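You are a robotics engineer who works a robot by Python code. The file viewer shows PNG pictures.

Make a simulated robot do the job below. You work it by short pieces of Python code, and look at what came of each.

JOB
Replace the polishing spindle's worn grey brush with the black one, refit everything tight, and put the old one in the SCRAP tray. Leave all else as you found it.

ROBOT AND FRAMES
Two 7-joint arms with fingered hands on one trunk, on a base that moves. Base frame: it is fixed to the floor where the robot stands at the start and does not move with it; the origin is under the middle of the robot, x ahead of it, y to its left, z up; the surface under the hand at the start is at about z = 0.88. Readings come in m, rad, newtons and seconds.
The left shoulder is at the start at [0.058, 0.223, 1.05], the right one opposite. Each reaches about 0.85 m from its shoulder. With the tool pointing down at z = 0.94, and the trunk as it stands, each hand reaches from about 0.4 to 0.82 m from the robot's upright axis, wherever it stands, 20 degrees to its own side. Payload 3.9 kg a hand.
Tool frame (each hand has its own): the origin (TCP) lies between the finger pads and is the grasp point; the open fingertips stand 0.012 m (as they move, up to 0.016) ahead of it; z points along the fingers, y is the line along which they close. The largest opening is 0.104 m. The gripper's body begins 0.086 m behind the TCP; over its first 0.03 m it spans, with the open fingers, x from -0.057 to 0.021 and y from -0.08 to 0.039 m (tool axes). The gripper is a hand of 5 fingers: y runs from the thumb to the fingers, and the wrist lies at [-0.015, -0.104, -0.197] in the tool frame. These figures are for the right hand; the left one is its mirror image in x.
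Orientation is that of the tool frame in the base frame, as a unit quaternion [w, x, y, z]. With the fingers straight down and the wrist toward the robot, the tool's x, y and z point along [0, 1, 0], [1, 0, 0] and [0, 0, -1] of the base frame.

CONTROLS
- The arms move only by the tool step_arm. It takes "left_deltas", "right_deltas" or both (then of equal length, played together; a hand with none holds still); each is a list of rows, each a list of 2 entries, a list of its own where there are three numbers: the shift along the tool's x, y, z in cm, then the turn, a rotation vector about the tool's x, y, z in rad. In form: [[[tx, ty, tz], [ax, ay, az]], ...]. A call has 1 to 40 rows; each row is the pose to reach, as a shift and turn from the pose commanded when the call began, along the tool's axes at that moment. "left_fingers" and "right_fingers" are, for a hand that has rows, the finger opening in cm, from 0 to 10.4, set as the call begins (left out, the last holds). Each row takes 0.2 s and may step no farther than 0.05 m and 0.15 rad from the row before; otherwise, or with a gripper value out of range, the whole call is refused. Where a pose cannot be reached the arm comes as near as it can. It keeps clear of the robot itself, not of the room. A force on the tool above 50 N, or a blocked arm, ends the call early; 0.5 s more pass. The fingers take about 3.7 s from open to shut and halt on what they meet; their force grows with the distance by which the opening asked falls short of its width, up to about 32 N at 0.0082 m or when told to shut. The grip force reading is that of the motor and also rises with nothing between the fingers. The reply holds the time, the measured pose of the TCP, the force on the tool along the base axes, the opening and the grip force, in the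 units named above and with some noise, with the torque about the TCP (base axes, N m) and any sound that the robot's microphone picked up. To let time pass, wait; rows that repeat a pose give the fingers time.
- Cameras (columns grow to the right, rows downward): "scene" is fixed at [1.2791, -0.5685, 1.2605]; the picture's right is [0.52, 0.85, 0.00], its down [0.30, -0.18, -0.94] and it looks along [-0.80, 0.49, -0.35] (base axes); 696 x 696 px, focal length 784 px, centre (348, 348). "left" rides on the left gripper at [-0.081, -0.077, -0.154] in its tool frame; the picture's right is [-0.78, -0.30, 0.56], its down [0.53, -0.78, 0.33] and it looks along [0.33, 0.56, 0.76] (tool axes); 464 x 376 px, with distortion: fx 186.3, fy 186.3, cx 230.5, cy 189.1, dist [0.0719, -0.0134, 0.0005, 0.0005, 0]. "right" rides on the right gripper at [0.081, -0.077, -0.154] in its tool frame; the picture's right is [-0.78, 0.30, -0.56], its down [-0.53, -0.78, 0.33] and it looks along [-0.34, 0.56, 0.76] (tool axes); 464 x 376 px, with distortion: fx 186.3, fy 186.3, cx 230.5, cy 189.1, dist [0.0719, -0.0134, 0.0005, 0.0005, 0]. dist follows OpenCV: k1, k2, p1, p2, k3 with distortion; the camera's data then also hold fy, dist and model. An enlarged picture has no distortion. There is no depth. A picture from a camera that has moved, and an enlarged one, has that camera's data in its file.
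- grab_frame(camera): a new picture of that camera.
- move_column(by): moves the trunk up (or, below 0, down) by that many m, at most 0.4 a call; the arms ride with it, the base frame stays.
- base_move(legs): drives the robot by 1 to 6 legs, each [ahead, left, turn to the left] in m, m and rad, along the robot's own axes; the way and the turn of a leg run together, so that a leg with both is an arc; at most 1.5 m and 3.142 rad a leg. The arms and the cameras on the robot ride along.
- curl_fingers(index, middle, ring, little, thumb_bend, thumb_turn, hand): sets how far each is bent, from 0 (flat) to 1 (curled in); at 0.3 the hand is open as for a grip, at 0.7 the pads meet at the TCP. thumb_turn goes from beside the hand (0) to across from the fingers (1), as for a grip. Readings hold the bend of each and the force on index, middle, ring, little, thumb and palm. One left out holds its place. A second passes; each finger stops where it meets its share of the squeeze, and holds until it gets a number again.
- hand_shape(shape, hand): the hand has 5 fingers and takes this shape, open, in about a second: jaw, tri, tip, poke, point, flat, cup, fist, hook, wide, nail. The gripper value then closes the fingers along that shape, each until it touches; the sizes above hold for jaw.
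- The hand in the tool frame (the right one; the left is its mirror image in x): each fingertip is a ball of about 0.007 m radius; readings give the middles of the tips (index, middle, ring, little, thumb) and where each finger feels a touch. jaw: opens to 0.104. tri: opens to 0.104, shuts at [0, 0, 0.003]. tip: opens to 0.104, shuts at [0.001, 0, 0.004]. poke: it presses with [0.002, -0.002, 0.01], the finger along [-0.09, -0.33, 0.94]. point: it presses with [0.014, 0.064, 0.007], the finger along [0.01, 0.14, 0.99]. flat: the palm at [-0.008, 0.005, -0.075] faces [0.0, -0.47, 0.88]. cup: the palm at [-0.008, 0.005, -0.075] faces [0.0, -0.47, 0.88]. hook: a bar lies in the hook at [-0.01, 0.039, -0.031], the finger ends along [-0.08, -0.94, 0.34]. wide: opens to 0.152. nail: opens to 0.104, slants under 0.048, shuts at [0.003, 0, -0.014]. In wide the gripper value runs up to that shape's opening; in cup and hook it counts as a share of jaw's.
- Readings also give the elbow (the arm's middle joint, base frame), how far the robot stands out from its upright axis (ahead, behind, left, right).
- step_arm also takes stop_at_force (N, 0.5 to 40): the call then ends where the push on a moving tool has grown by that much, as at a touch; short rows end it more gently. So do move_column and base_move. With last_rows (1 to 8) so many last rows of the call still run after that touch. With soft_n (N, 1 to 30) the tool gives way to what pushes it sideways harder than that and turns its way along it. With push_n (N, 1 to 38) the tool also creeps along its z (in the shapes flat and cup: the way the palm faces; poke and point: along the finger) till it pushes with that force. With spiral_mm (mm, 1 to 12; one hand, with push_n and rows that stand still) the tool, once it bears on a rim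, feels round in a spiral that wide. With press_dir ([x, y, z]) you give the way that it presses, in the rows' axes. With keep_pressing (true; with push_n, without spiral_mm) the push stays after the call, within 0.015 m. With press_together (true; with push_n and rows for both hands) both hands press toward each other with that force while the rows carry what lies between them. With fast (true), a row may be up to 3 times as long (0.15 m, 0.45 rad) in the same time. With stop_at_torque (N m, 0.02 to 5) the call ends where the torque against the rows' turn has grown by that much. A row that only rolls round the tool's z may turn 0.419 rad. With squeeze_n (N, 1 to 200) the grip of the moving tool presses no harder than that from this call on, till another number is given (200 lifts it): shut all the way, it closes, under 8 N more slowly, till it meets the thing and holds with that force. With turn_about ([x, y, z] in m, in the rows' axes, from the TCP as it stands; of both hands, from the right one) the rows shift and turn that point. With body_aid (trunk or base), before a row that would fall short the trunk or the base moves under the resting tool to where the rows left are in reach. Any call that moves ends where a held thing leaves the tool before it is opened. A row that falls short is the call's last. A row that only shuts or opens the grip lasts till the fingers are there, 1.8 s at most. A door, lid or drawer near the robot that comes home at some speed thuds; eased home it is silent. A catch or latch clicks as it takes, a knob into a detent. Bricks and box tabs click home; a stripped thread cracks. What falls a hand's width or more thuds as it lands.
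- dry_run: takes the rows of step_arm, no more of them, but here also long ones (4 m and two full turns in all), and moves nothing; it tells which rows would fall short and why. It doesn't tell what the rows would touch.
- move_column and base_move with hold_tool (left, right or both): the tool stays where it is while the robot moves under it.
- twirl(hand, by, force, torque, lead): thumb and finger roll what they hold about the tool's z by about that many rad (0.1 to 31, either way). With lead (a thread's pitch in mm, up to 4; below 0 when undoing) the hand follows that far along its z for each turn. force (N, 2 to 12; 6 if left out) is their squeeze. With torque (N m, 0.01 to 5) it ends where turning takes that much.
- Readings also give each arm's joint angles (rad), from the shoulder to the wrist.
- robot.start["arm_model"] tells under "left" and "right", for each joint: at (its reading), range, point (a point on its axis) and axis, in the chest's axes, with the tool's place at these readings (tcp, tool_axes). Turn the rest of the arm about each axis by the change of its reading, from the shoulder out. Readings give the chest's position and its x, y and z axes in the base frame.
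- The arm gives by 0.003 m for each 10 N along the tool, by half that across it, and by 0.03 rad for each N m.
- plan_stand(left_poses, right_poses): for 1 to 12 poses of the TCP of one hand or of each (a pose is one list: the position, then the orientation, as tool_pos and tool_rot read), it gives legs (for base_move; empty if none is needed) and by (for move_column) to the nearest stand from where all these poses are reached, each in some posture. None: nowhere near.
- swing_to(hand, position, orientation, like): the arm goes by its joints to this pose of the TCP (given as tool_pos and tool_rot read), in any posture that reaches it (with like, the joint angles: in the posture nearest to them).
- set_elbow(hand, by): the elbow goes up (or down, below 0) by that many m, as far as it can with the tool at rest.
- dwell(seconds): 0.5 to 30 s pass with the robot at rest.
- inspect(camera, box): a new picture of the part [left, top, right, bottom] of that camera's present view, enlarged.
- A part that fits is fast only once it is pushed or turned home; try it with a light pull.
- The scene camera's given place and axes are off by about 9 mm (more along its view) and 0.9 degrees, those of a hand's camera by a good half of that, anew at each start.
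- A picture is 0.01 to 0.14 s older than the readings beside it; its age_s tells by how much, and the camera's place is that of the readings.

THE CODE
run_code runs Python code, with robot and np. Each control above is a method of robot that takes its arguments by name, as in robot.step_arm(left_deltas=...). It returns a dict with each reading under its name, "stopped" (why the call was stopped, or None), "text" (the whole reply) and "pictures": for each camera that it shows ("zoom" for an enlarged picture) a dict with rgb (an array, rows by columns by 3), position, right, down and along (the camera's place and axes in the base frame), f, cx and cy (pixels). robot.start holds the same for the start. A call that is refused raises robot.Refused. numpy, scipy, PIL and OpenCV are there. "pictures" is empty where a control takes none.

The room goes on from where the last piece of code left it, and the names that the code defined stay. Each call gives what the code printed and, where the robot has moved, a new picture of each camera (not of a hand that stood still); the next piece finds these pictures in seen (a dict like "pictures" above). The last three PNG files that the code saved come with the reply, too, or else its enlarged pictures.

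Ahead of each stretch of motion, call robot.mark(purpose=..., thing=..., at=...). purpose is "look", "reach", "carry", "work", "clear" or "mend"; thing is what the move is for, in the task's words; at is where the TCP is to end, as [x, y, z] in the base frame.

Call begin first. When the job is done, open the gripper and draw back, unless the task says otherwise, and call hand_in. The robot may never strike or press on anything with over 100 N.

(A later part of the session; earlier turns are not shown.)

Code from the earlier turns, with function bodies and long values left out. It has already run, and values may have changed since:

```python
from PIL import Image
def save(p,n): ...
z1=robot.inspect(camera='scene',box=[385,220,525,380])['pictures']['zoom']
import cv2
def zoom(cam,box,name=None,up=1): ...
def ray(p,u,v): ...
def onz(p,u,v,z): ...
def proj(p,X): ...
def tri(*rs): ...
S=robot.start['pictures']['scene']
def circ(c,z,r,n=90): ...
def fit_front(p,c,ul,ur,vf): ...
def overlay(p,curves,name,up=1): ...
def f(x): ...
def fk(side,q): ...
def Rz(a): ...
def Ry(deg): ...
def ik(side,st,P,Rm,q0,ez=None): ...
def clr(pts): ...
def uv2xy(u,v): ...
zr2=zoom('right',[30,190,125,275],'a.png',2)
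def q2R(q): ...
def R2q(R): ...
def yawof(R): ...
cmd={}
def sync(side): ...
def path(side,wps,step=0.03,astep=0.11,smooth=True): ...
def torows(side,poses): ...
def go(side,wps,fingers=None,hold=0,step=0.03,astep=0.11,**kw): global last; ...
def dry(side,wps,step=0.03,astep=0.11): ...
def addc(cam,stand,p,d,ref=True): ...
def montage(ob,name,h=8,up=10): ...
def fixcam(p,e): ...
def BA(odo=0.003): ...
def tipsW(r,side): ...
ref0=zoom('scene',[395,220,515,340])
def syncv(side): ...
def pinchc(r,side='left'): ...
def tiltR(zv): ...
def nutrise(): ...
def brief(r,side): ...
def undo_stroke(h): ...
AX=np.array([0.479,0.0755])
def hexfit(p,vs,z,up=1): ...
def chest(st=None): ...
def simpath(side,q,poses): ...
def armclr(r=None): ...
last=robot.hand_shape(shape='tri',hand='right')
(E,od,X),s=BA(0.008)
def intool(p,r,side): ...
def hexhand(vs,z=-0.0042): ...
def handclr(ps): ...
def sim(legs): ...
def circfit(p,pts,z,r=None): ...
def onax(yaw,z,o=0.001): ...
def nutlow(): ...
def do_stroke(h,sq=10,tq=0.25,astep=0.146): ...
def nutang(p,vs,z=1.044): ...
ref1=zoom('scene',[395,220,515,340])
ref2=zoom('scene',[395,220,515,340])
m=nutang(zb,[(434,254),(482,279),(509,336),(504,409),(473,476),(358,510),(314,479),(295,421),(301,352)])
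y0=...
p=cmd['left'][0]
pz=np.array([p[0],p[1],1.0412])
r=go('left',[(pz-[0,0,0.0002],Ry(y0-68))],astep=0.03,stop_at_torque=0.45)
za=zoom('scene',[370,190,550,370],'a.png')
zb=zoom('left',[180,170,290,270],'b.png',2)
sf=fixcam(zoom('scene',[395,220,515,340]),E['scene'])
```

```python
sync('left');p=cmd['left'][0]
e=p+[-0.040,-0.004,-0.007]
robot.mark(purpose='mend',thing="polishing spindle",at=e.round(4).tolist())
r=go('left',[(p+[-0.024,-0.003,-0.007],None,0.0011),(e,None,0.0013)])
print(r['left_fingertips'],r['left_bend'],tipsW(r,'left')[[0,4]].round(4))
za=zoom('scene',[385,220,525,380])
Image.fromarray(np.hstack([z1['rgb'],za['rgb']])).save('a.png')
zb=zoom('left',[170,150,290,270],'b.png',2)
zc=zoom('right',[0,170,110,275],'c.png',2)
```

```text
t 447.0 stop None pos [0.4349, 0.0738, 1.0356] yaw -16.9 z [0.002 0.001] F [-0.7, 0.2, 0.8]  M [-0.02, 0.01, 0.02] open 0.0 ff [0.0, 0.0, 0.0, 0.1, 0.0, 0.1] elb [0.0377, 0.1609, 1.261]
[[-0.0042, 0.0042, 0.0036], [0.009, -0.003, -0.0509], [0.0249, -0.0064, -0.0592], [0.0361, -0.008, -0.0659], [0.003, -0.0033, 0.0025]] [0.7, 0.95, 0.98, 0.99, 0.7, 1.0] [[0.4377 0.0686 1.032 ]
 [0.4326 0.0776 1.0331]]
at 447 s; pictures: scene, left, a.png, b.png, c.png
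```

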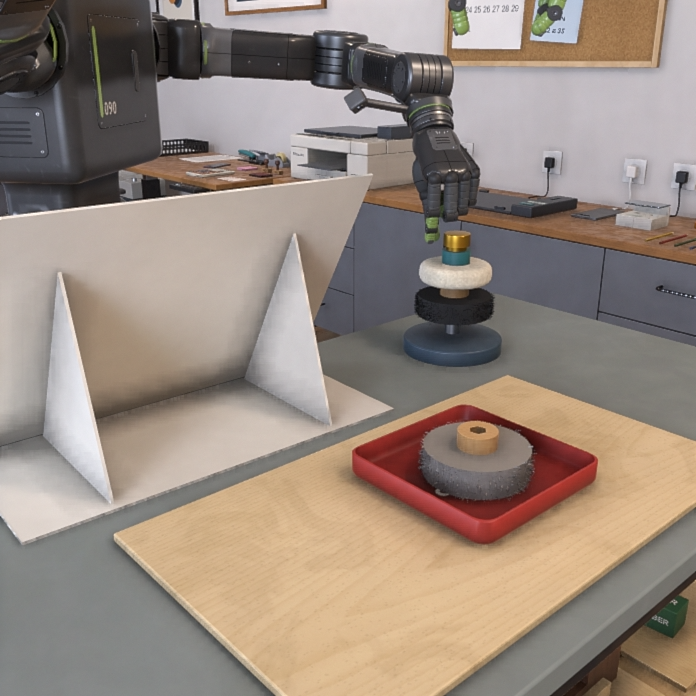

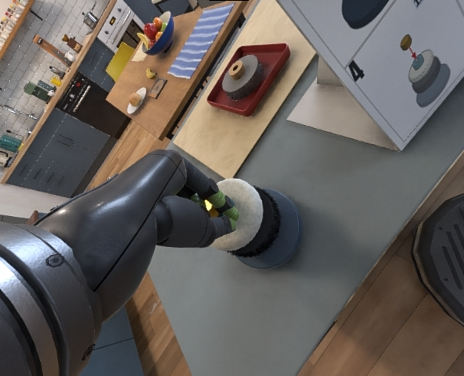

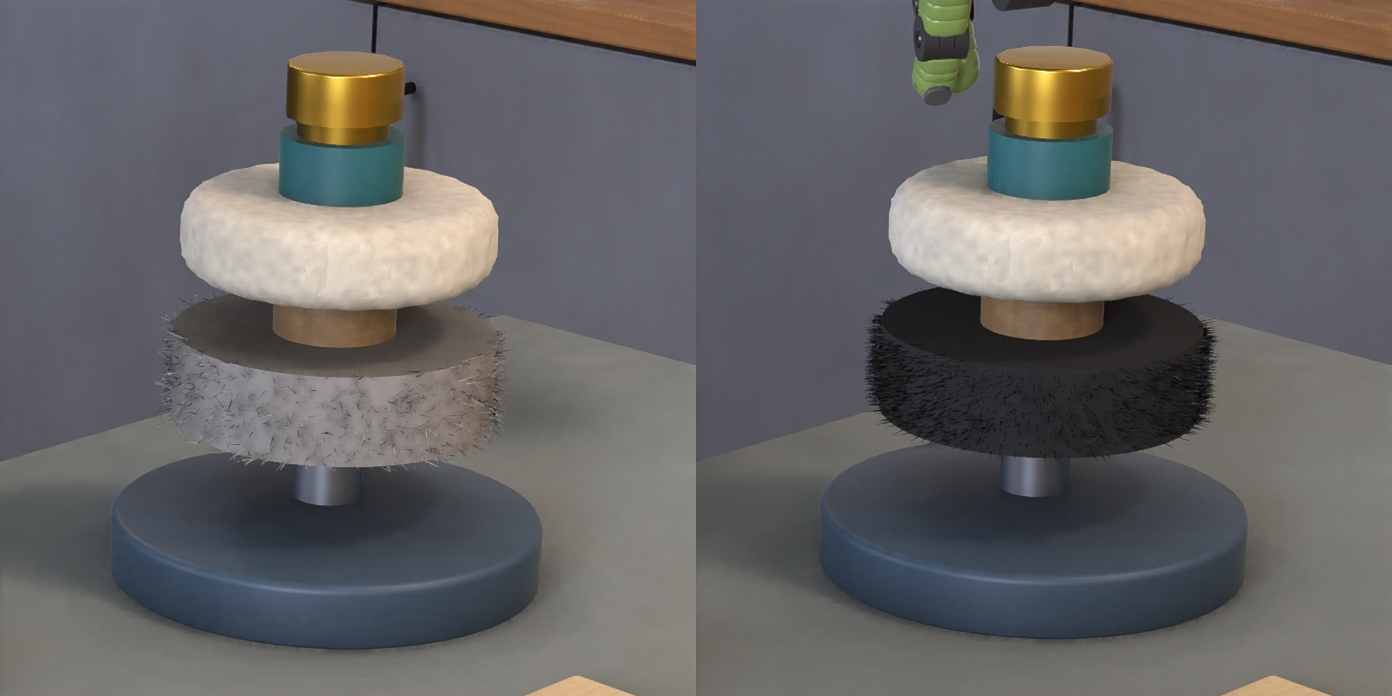

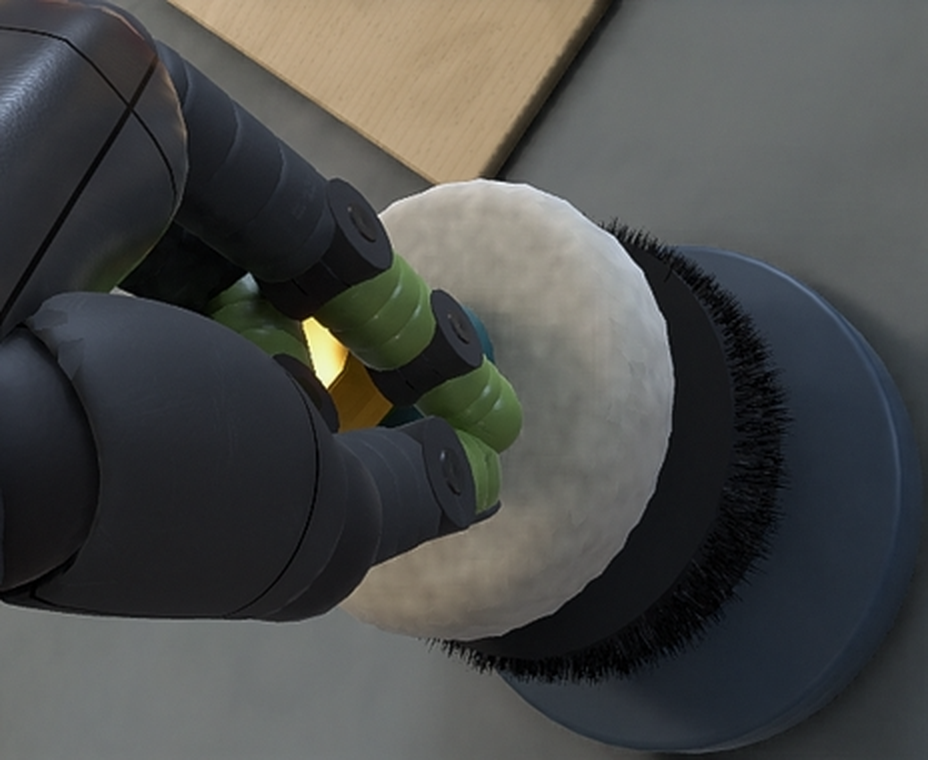

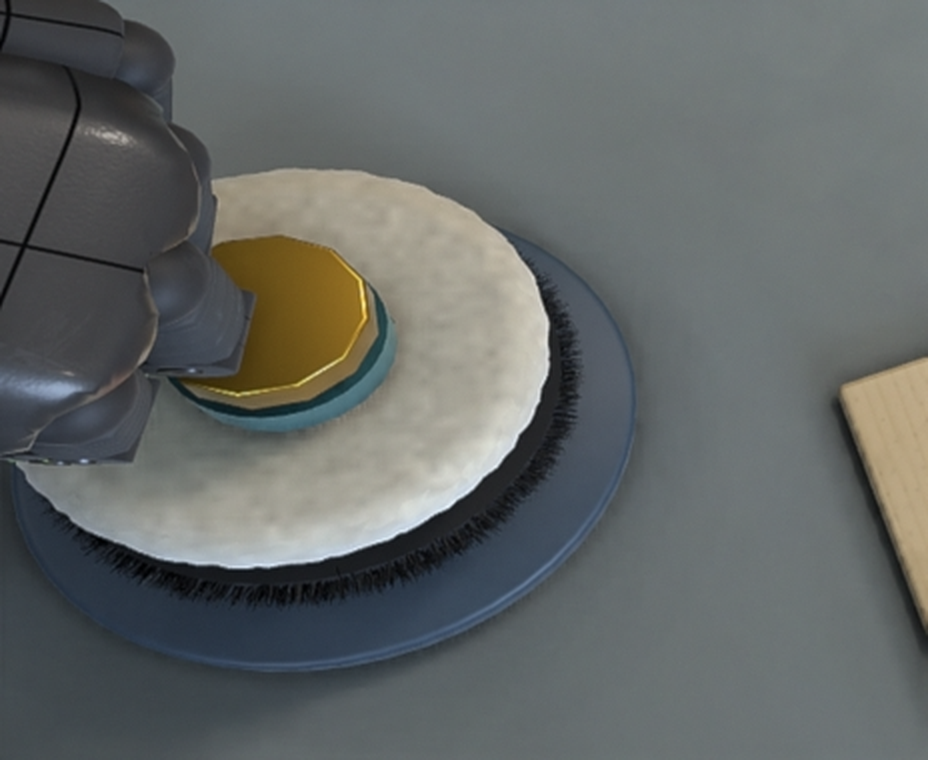

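```python
pf=fixcam(zc,E['right'])
vs=[(284,235),(333,249),(364,281),(369,318),(346,360),(299,388),(241,397),(188,385)]
Vv=np.array([onz(pf,u/2,v/2,1.044)[:2] for u,v in vs]);c=circfit(pf,vs,1.044)
a=np.arctan2(*(Vv-c[:2])[:,::-1].T);print(c,(np.degrees(a)%30).round(1),np.degrees(np.angle(np.exp(12j*a).sum()))/12%30)
# same measure on the untouched nut, same camera
pf0=fixcam(zr2,E['right']);vs0=[(415,213),(477,212),(529,231),(559,270),(559,320),(531,363),(480,393),(416,402),(357,386),(324,346),(323,290),(358,243)]
Vv=np.array([onz(pf0,u/2,v/2,1.044)[:2] for u,v in vs0]);c0_=circfit(pf0,vs0,1.044)
a=np.arctan2(*(Vv-c0_[:2])[:,::-1].T);print(c0_,np.degrees(np.angle(np.exp(12j*a).sum()))/12%30)
zn_=zoom('scene',[395,220,515,340])
def shift(A,B,box,m=40):
    x0,y0,x1,y1=box;g=lambda I:cv2.resize(cv2.cvtColor(I,cv2.COLOR_RGB2GRAY),None,fx=4,fy=4,interpolation=cv2.INTER_CUBIC).astype(np.float32)
    a=g(A);b=g(B);hp=lambda I:cv2.GaussianBlur(I,(0,0),4)-cv2.GaussianBlur(I,(0,0),30)
    a=hp(a);b=hp(b)
    r=cv2.matchTemplate(b[(y0-m)*4:(y1+m)*4,(x0-m)*4:(x1+m)*4],a[y0*4:y1*4,x0*4:x1*4],cv2.TM_CCOEFF_NORMED)
    _,v,_,l=cv2.minMaxLoc(r);return l[0]/4-m,l[1]/4-m,round(v,2)
for n,b in dict(felt=(270,315,410,390),teal_bottom=(245,235,430,285),wood=(240,430,420,470),neck=(300,180,380,205),top=(280,60,410,85)).items(): print(n,shift(ref0['rgb'],zn_['rgb'],b))
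zoom('scene',[427,221,487,281],'a.png');
```

```text
[0.47573904 0.08281365 0.01786107] [15.6 17.1 16.3 17.9 15.9 16.7 17.8 19.2] 17.060053741604314
[0.47783228 0.07481644 0.017853  ] 9.79832429284251
felt (-18.25, -11.5, 0.83)
teal_bottom (15.0, -9.0, 0.97)
wood (15.5, -10.0, 0.96)
neck (15.5, -8.25, 0.99)
top (0.75, -7.75, 0.82)
at 447 s; pictures: a.png
```

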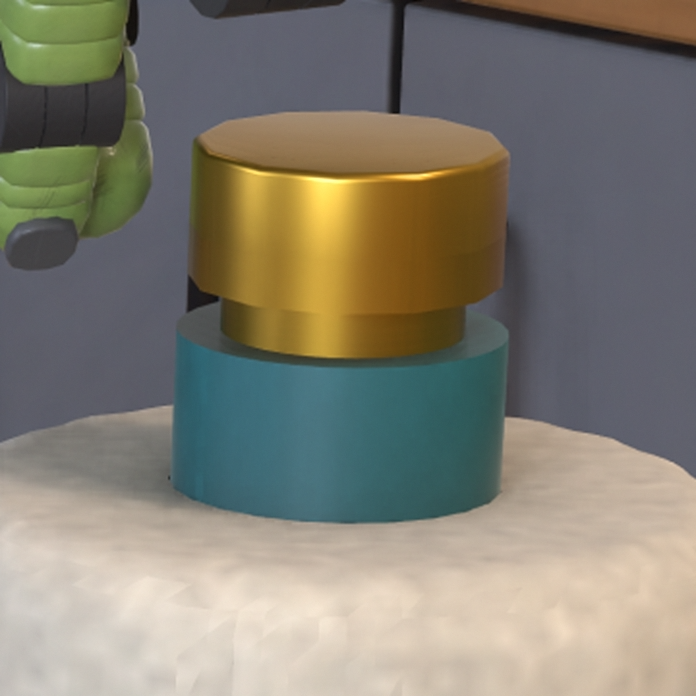

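```python
from scipy.ndimage import map_coordinates
feats=dict(top=(1.044,0.0177,-1),neck=(1.0223,0.014,1),tealtop=(1.0223,0.0188,1),tealbot=(1.0045,0.0188,1),wood=(0.961,0.019,1),post=(0.905,0.0108,1))
def edges(p,c):
    sf=fixcam(p,E['scene']);I=p['rgb'].astype(float);out={}
    az=np.arctan2(*(sf['position'][:2]-c)[::-1])
    for n,(z,r_,sg) in feats.items():
        t=az+(0 if sg>0 else np.pi)+np.linspace(-0.6,0.6,80)
        P=np.stack([c[0]+r_*np.cos(t),c[1]+r_*np.sin(t),np.full(80,z)],1)
        dz=np.linspace(-0.0009,0.0009,73) if n!='post' else np.linspace(-0.003,0.003,241)
        prof=[]
        for d in dz:
            q=proj(sf,P+[0,0,d])-0.5
            prof.append([map_coordinates(I[...,k],[q[:,1],q[:,0]],order=1).mean() for k in range(3)])
        g=np.linalg.norm(np.gradient(np.array(prof),axis=0),axis=1);w=np.clip(g-0.4*g.max(),0,None)
        out[n]=round(float((w*dz).sum()/w.sum()*1000),2)
    return out
print('orig',edges(ref0,AX));print('ref1',edges(ref1,AX));print('ref2',edges(ref2,AX))
AX2=AX+(c[:2]-c0_[:2]);print(AX2)
for k in range(3): print('now ',edges(zoom('scene',[395,220,515,340]),AX2))
import glob;print(sorted(glob.glob('*zoom*'))[-22:])
Image.fromarray(zn_['rgb']).save('a.png')
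```

```text
orig {'top': -0.13, 'neck': -0.47, 'tealtop': 0.18, 'tealbot': -0.74, 'wood': -0.75, 'post': 0.41}
ref1 {'top': 0.24, 'neck': -0.19, 'tealtop': -0.1, 'tealbot': -0.69, 'wood': -0.83, 'post': 0.41}
ref2 {'top': 0.14, 'neck': -0.55, 'tealtop': 0.08, 'tealbot': -0.75, 'wood': -0.77, 'post': 0.41}
[0.47690676 0.08349721]
now  {'top': 0.25, 'neck': -0.08, 'tealtop': 0.11, 'tealbot': -0.18, 'wood': -0.73, 'post': 1.07}
now  {'top': 0.25, 'neck': -0.08, 'tealtop': 0.11, 'tealbot': -0.18, 'wood': -0.73, 'post': 1.08}
now  {'top': 0.25, 'neck': -0.07, 'tealtop': 0.11, 'tealbot': -0.18, 'wood': -0.73, 'post': 1.08}
[]
at 447 s; pictures: a.png
```

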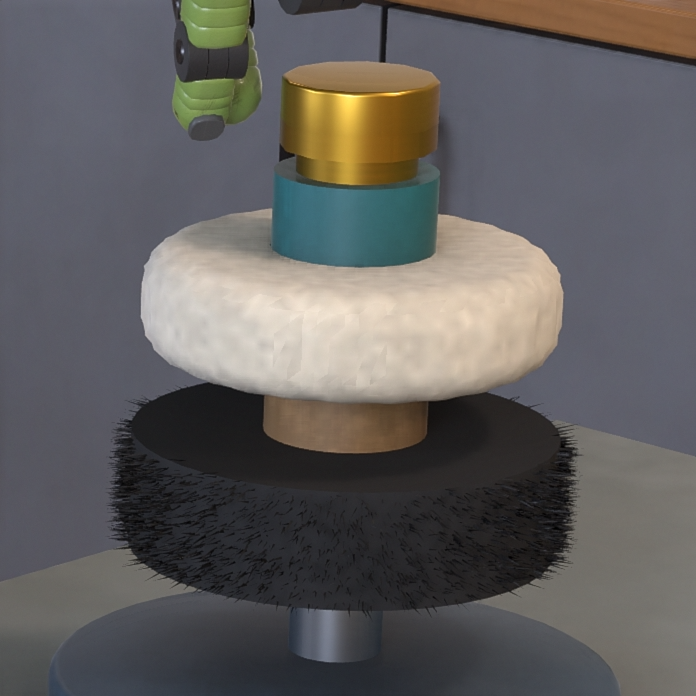

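```python
feats=dict(top=(1.0439,0.0177,-1),neck=(1.0218,0.014,1),tealbot=(1.0036,0.0188,1),wood=(0.9599,0.019,1),post=(0.9054,0.0108,1))
AX2=np.array([0.4755,0.0846])
print('orig',edges(ref0,AX));print('ref2',edges(ref2,AX));print('now ',edges(zn_,AX2))
sync('left');p=cmd['left'][0]
robot.mark(purpose='mend',thing="polishing spindle's nut",at=[0.4755,0.0846,1.0405])
r=go('left',[(p+[0,0,0.036],None,0.012)])
last=robot.hand_shape(shape='tri',hand='left');sync('left')
r=go('left',[((*AX2,1.07),Ry(55)),((*AX2,1.055),Ry(62.7),0.008),((*AX2,1.0415),Ry(62.7),0.007)],fingers=5.2,hold=1,astep=0.13)
print(r['left_fingertips'])
za=zoom('scene',[395,220,515,340],'a.png')
zb=zoom('left',[180,170,290,270],'b.png',2)
```

```text
orig {'top': -0.03, 'neck': 0.03, 'tealbot': 0.15, 'wood': -0.28, 'post': 0.01}
ref2 {'top': 0.24, 'neck': -0.05, 'tealbot': 0.13, 'wood': -0.32, 'post': 0.01}
now  {'top': -0.01, 'neck': -0.01, 'tealbot': 0.28, 'wood': -0.21, 'post': 0.07}
t 448.1 stop None pos [0.4342, 0.0734, 1.0732] yaw -16.9 z [0.002 0.001] F [0.3, 0.1, -0.3]  M [0.02, -0.02, 0.02] open 0.0 ff [0.0, 0.0, 0.1, 0.1, 0.0, 0.0] elb [0.0398, 0.1614, 1.2793]
t 452.2 stop None pos [0.4765, 0.0834, 1.0411] yaw 62.8 z [-0.002 -0.001] F [0.7, -0.6, 0.5]  M [-0.01, 0.05, -0.02] open 0.0512 ff [0.0, 0.0, 0.0, 0.0, 0.0, 0.1] elb [0.1371, 0.1147, 1.2913]
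[[-0.009, 0.0328, 0.0038], [0.0086, 0.0315, 0.0047], [0.0245, -0.0061, -0.0556], [0.0364, -0.0089, -0.0626], [0.0001, -0.034, 0.0032]]
at 452 s; pictures: scene, left, a.png, b.png
```

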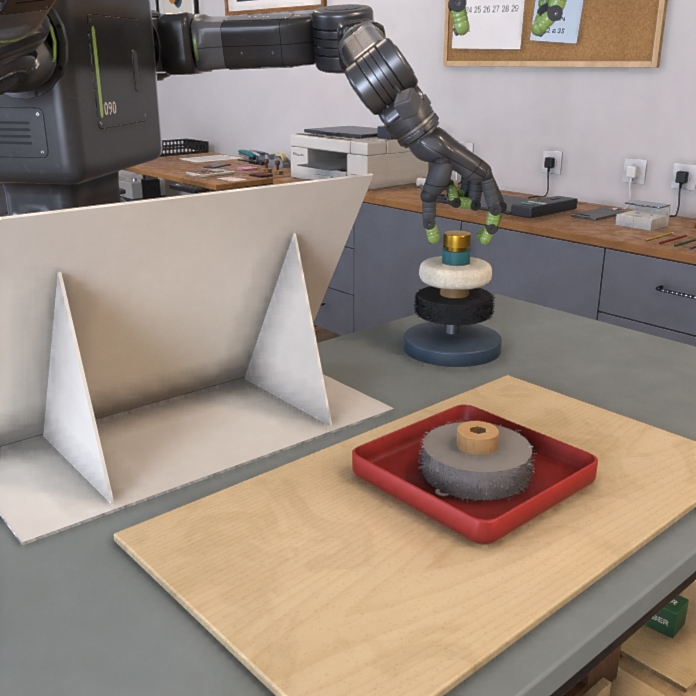

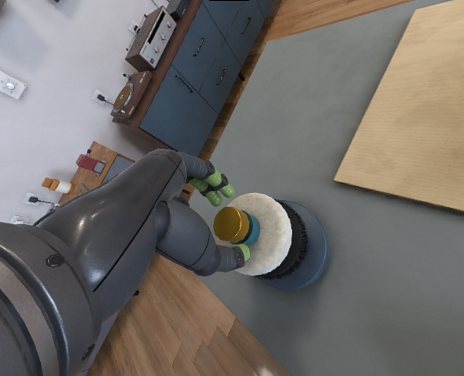

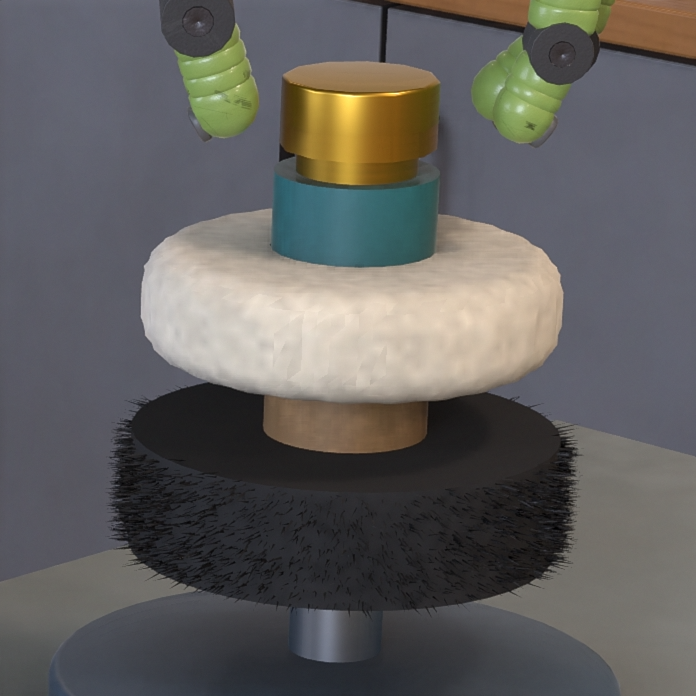

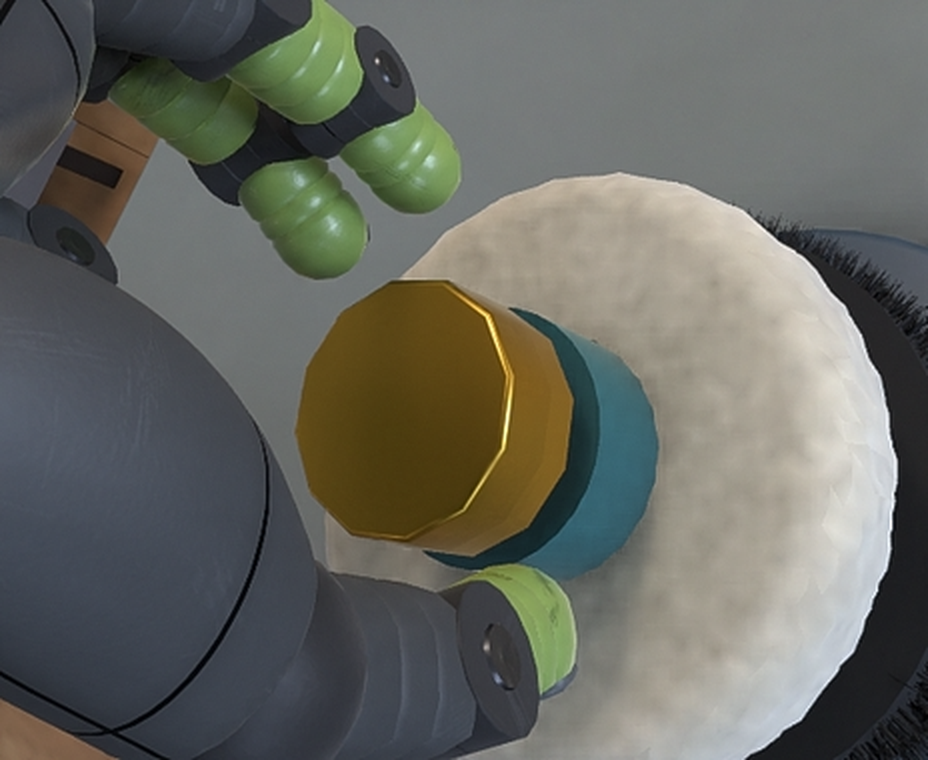

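```python
vs=[(392,281),(443,281),(490,314),(510,374),(503,446),(466,508),(411,540),(353,535),(311,495),(295,432),(305,367),(340,313)]
m=nutang(zb,vs);cn=circfit(fixcam(zb,E['left']),vs,1.044)
sync('left');P,R=cmd['left'];o=R.T@(np.array([*cn[:2],1.04])-P);print(o)
AX2=cn[:2].copy()
def onax2(yaw,z,o=0.0015): return (np.array([*AX2,z])+Ry(yaw)[:,1]*o,Ry(yaw))
y0=60+((m+15+10)%30-10);print(y0,onax2(y0,1.0405)[0]-P)
r=go('left',[onax2(y0,1.0403)],fingers=0,squeeze_n=22,hold=8)
print(r['left_fingertips'],r.get('left_touch'))
zb0=zoom('left',[180,170,290,270],'c.png',2)
ff=r['left_finger forces']
if min(ff[0],ff[1])>5 and np.linalg.norm(r['left_mean force'])<4:
    robot.mark(purpose='work',thing="polishing spindle's nut",at=[0.476,0.083,1.0403])
    r=go('left',[onax2(y0-3*i,1.0402) for i in range(1,15)],hold=2,stop_at_torque=0.25)
    print(r['left_fingertips'],r.get('left_touch'))
za=zoom('scene',[395,220,515,340],'a.png');print(edges(za,np.array([0.4755,0.0846])))
zb=zoom('left',[180,170,290,270],'b.png',2)
```

```text
[0.47541477 0.0821284 ] [16.  17.8 17.  17.9 17.9 18.4 19.3 18.6 17.9 16.5 16.6 17. ] 17.568469749857023
[ 0.00038283 -0.00162427  0.00110449]
62.56846974985702 [-3.94201451e-04  5.97434002e-05 -6.00000000e-04]
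t 454.4 stop None pos [0.478, 0.0841, 1.0415] yaw 62.8 z [-0.002 -0.001] F [1.9, -1.1, 1.3] [0.49, -0.3, 0.25] M [-0.03, -0.01, 0.03] open 0.0245 ff [9.7, 9.5, 0.0, 0.0, 20.8, 0.1] elb [0.1368, 0.1106, 1.2896]
[[-0.0099, 0.0171, 0.0044], [0.0088, 0.0199, 0.0044], [0.0252, -0.0068, -0.063], [0.0354, -0.0063, -0.0693], [-0.0006, -0.0244, 0.0034]] [[-0.0077, 0.0131, 0.0038], [0.0081, 0.015, 0.0039], None, None, [-0.0004, -0.0189, 0.0032]]
t 456.7 stop stopped in row 7 (left hand): the torque grew by the amount asked; the commanded pose is now the measured one pos [0.478, 0.084, 1.0414] yaw 45.3 z [-0.003  0.003] F [0.6, -1.2, 0.5]  M [-0.01, -0.01, 0.38] open 0.0247 ff [10.7, 14.4, 0.0, 0.0, 23.3, 0.0] elb [0.1116, 0.126, 1.2921]
    stopped in row 7 (left hand) : the torque grew by the amount asked; the commanded pose is now the measured one
[[-0.0082, 0.0185, 0.0037], [0.0103, 0.0185, 0.0043], [0.0251, -0.0041, -0.066], [0.037, -0.0057, -0.0693], [-0.0035, -0.0233, 0.0032]] [[-0.0061, 0.0148, 0.004], [0.0086, 0.015, 0.0044], None, None, [-0.0036, -0.0185, 0.0033]]
{'top': -0.17, 'neck': -0.1, 'tealbot': 0.19, 'wood': -0.26, 'post': 0.07}
at 457 s; pictures: scene, left, c.png, a.png, b.png
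```

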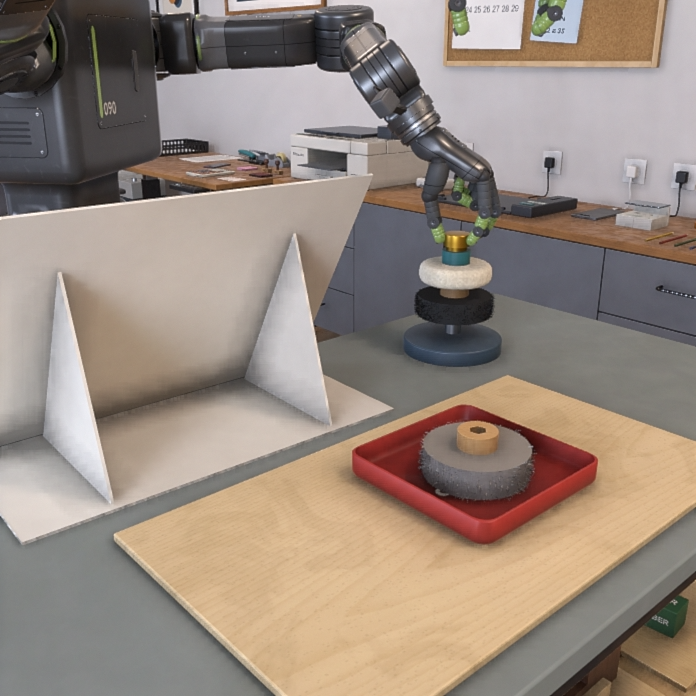

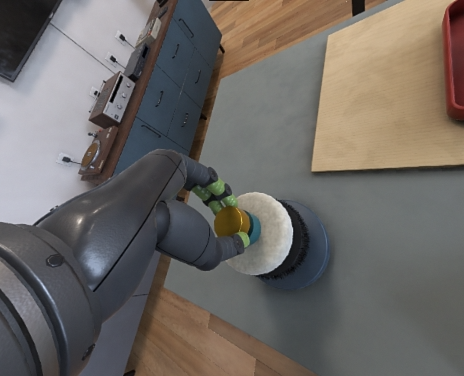

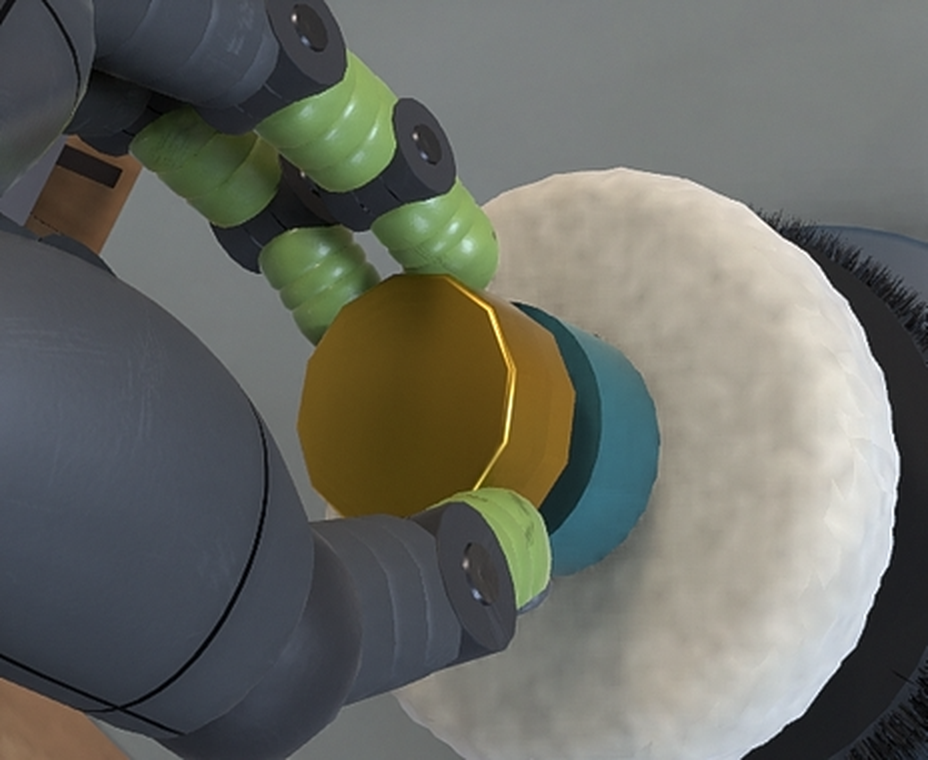

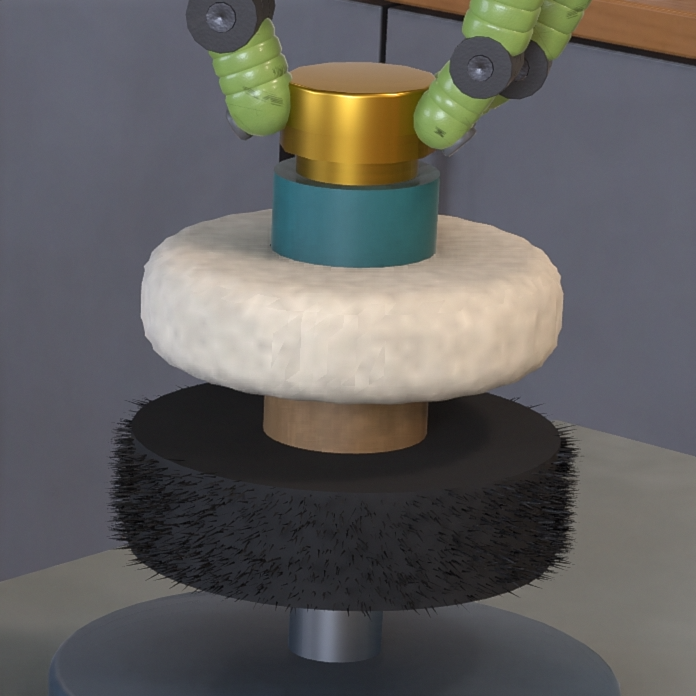

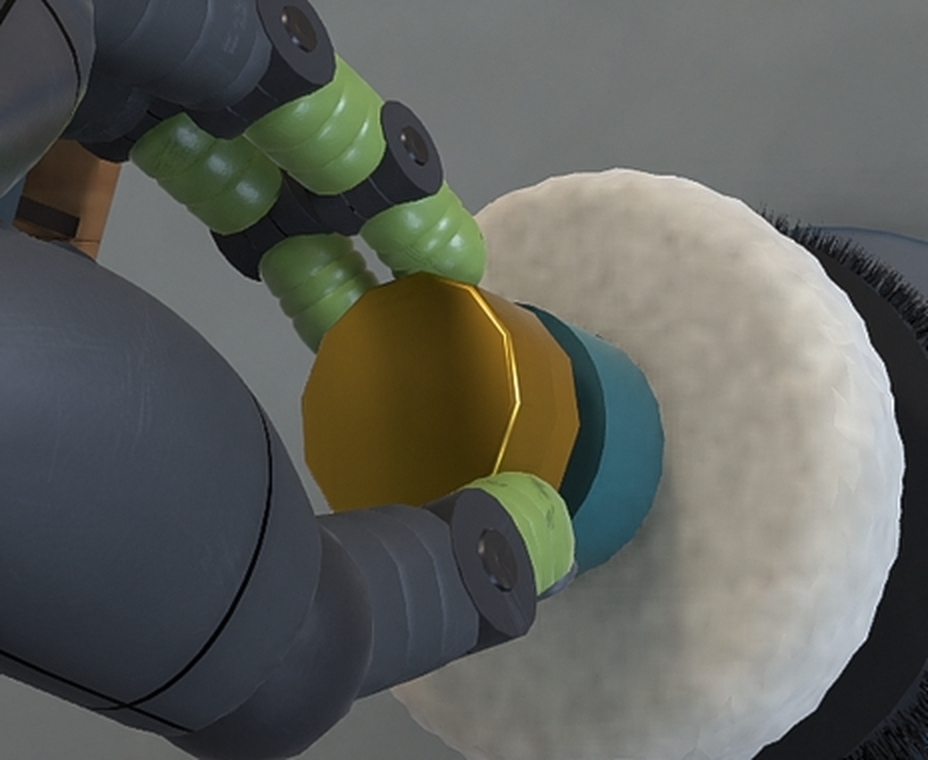

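```python
print(nutang(zb0,[(394,275),(445,274),(492,307),(514,368),(507,441),(314,489),(298,428),(307,361),(342,308)]))
print(nutang(zb,[(369,289),(422,271),(472,286),(506,335),(518,403),(305,465),(302,401),(321,341)]))
for n,b in dict(felt=(270,305,410,380),brush=(250,500,450,590),neck=(315,172,395,197),facets=(285,145,415,170)).items(): print(n,shift(zn_['rgb'],za['rgb'],b,20))
print(last['text'][-500:])
zt=zoom('scene',[427,221,487,281],'a.png')
```

```text
[0.4750704  0.08205192] [16.5 18.4 17.5 17.4 17.4 17.9 17.4 16.8 17.6] 17.43571670424769
17.43571670424769
[0.47488896 0.08342119] [14.6 15.1 16.2 16.1 15.9 16.8 17.1 18.5] 16.297333853446304
16.297333853446304
felt (-1.5, 0.5, 0.97)
brush (-0.75, 0.25, 0.9)
neck (-0.25, 0.5, 1.0)
facets (0.0, 0.75, 0.98)
14, -1.613, 1.33, -2.405]
right_elbow: [0.5752, -0.3919, 1.415]
left joints allow a turn about the tool's z of: [2.094, -1.571]
trunk travel left (down, up): [-0.394, -0.002]
robot x, y, heading: [0.1052, -0.307, 0.86]
stands out: [0.644, 0.297, 0.34, 0.487]
chest position: [0.0876, -0.3284, 1.2791]
chest axes: [[0.6513, 0.7588, -0.0021], [-0.7588, 0.6513, 0.0013], [0.0024, 0.0007, 1.0]]
stopped in row 7 (left hand): the torque grew by the amount asked; the commanded pose is now the measured one
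at 457 s; pictures: a.png
```

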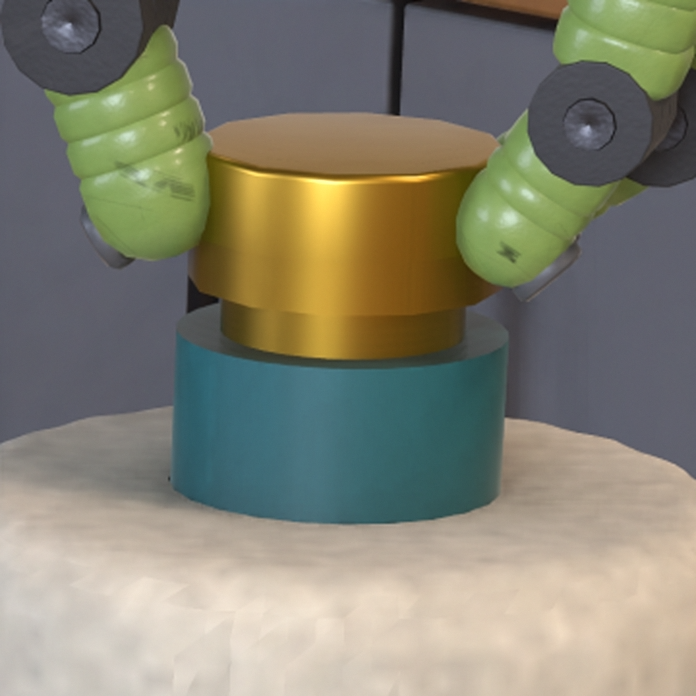

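```python
robot.mark(purpose='clear',thing="polishing spindle's nut",at=[0.36,0.2,1.16])
p=cmd['left'][0]
r=go('left',[(p,None)],fingers=5.2)
zr_=zoom('scene',[395,220,515,340],'a.png');print(edges(zr_,np.array([0.4755,0.0846])))
for n,b in dict(felt=(270,305,410,380),brush=(250,500,450,590),neck=(315,172,395,197),facets=(285,145,415,170)).items(): print(n,shift(zn_['rgb'],zr_['rgb'],b,20))
zb=zoom('left',[180,170,290,270],'b.png',2)
```

```text
t 459.3 stop None pos [0.4765, 0.0849, 1.0468] yaw 44.8 z [-0.003  0.003] F [-0.9, 0.0, 0.1] [0.09, -0.03, 0.24] M [0.01, -0.02, 0.02] open 0.0517 ff [0.0, 0.0, 0.0, 0.0, 0.0, 0.0] elb [0.1099, 0.1251, 1.294]
{'top': -0.01, 'neck': -0.03, 'tealbot': 0.27, 'wood': -0.21, 'post': 0.08}
felt (-0.25, 0.0, 0.99)
brush (-0.25, 0.0, 0.95)
neck (0.0, 0.0, 1.0)
facets (0.0, 0.0, 1.0)
at 459 s; pictures: scene, left, a.png, b.png
```

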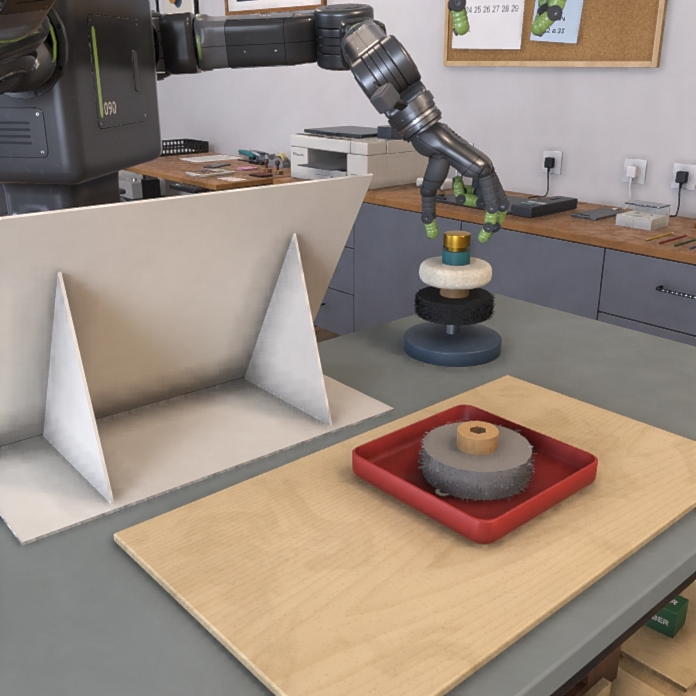

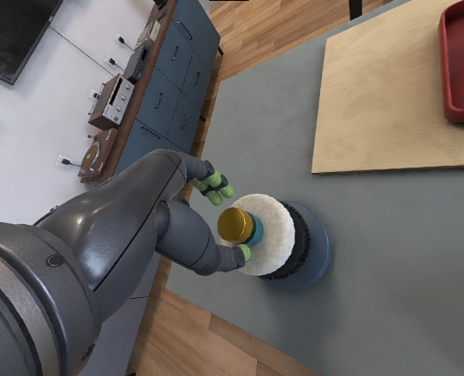

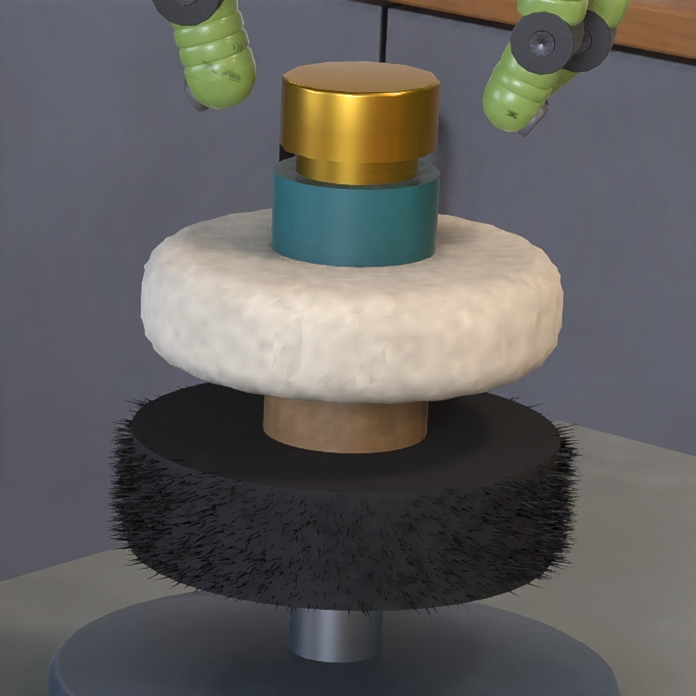

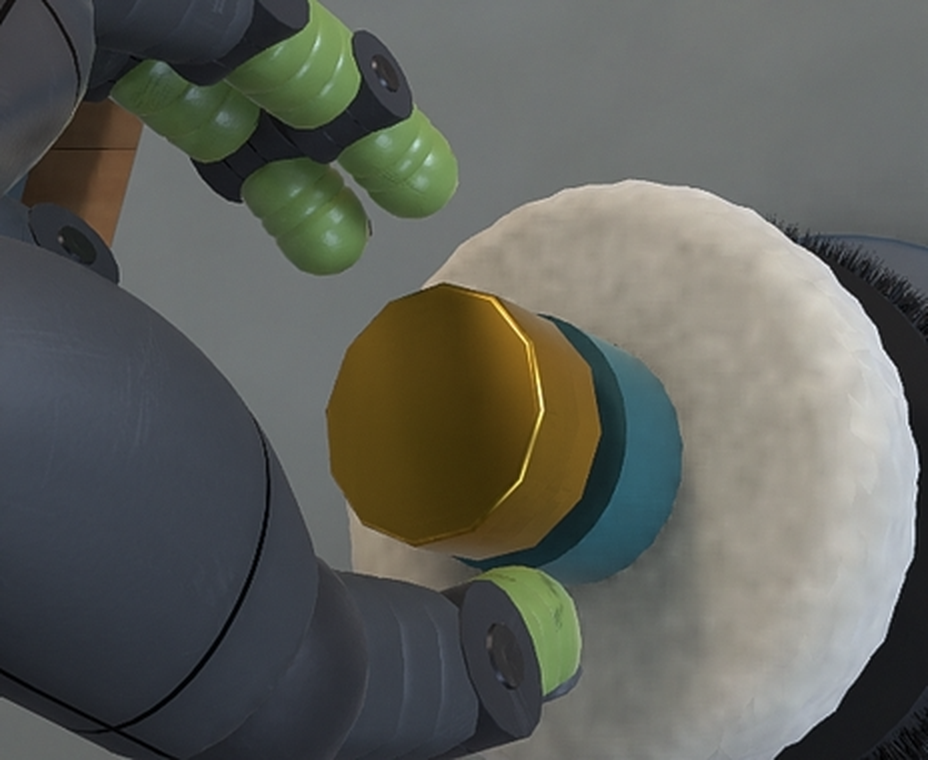

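```python
sync('left');p=cmd['left'][0]
robot.mark(purpose='clear',thing="polishing spindle",at=[0.36,0.19,1.18])
r=go('left',[(p+[0,0,0.04],None,0.014),((0.44,0.12,1.135),Ry(38),0.024),((0.37,0.182,1.176),Ry(30),0.026),((0.36,0.19,1.18),Ry(30),0.007)],fingers=10.4)
print(r['right_tool_pos'],r['right_opening'],armclr())
S2=robot.grab_frame(camera='scene')['pictures']['scene']
Image.fromarray(np.hstack([S['rgb'],S2['rgb']])).save('a.png')
zf=zoom('scene',[385,220,525,380]);Image.fromarray(np.hstack([z1['rgb'],zf['rgb']])).save('b.png')
for n,b in dict(card=(30,260,130,520),cardfoot=(280,370,400,435),tray=(545,435,605,510),board=(100,515,170,590)).items(): print(n,shift(S['rgb'],S2['rgb'],b,12))
```

```text
t 462.9 stop None pos [0.3591, 0.1886, 1.1751] yaw 30.4 z [ 0.004 -0.   ] F [0.5, 0.5, 0.5]  M [0.01, 0.01, 0.01] open 0.0969 ff [0.0, 0.0, 0.0, 0.1, 0.1, 0.1] elb [-0.0411, 0.1701, 1.3403]
[0.6386, -0.0082, 1.2936] 0.0619 (np.float64(0.252), [2.107, 0.675, -1.73, 1.414, -1.613, 1.33, -2.407])
card (0.0, 0.0, 1.0)
cardfoot (0.0, 0.0, 1.0)
tray (-0.25, 0.0, 0.98)
board (0.0, 0.0, 1.0)
at 463 s; pictures: scene, left, a.png, b.png
```

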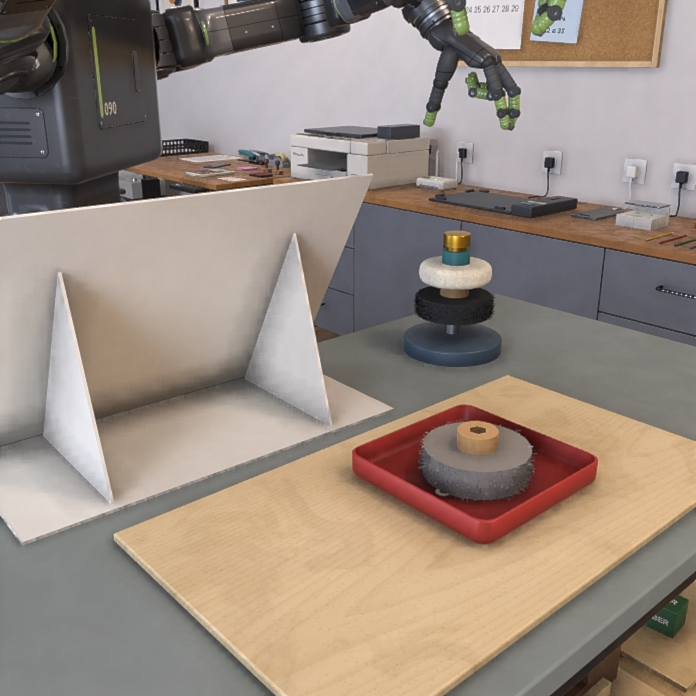

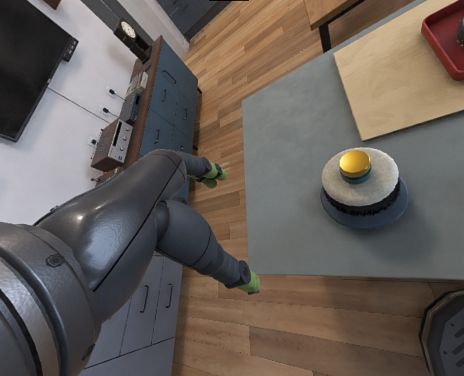

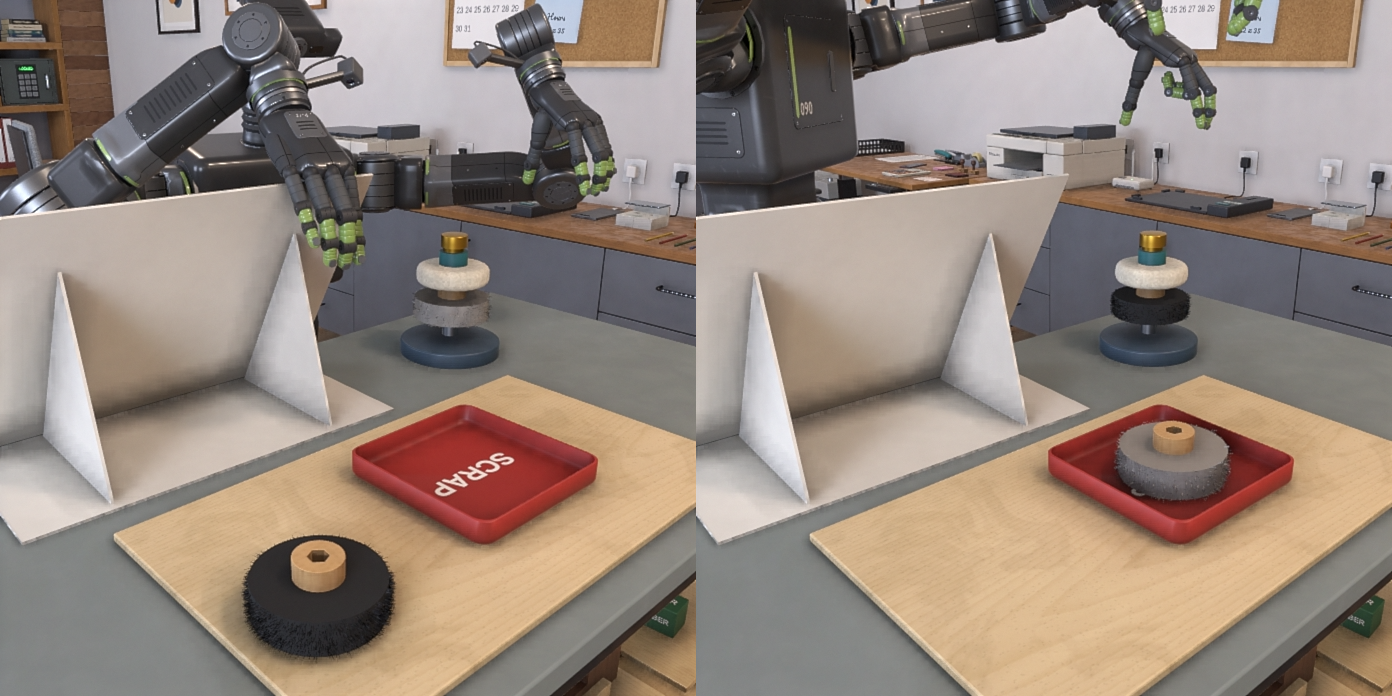

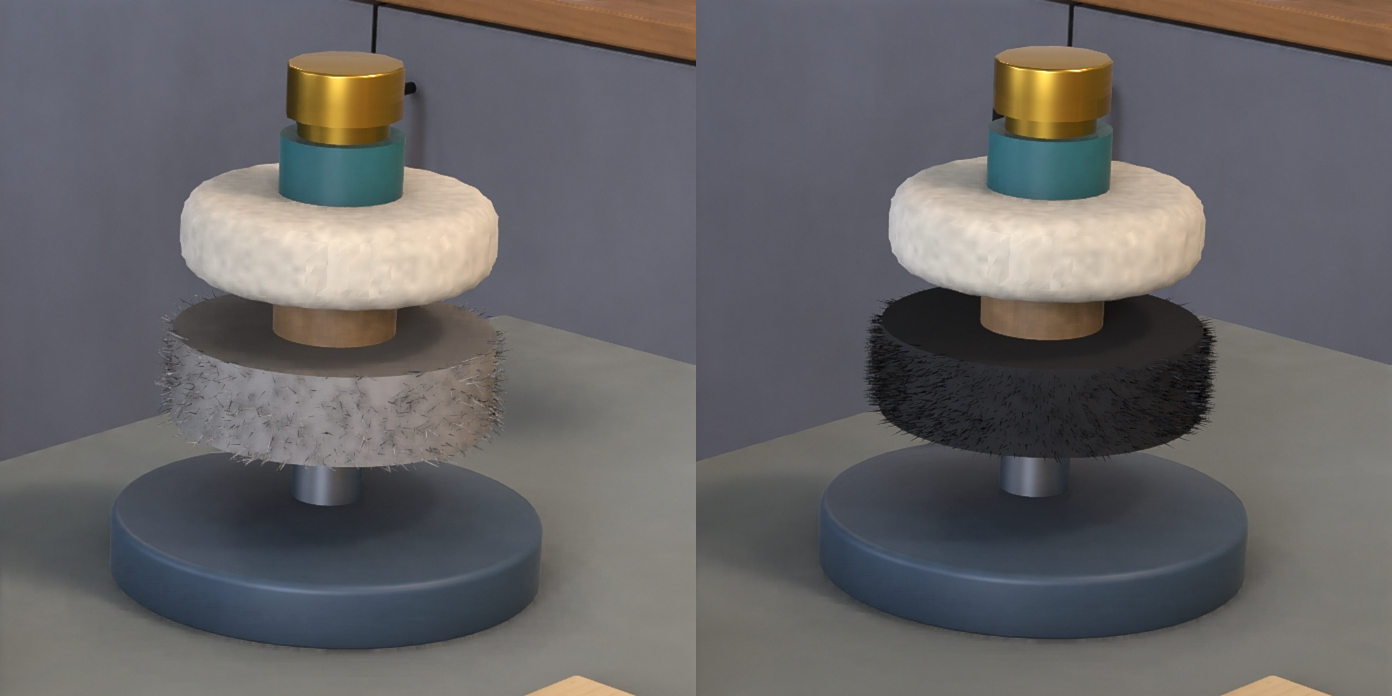

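Request:
hand_in()

```text
Handed in.
```

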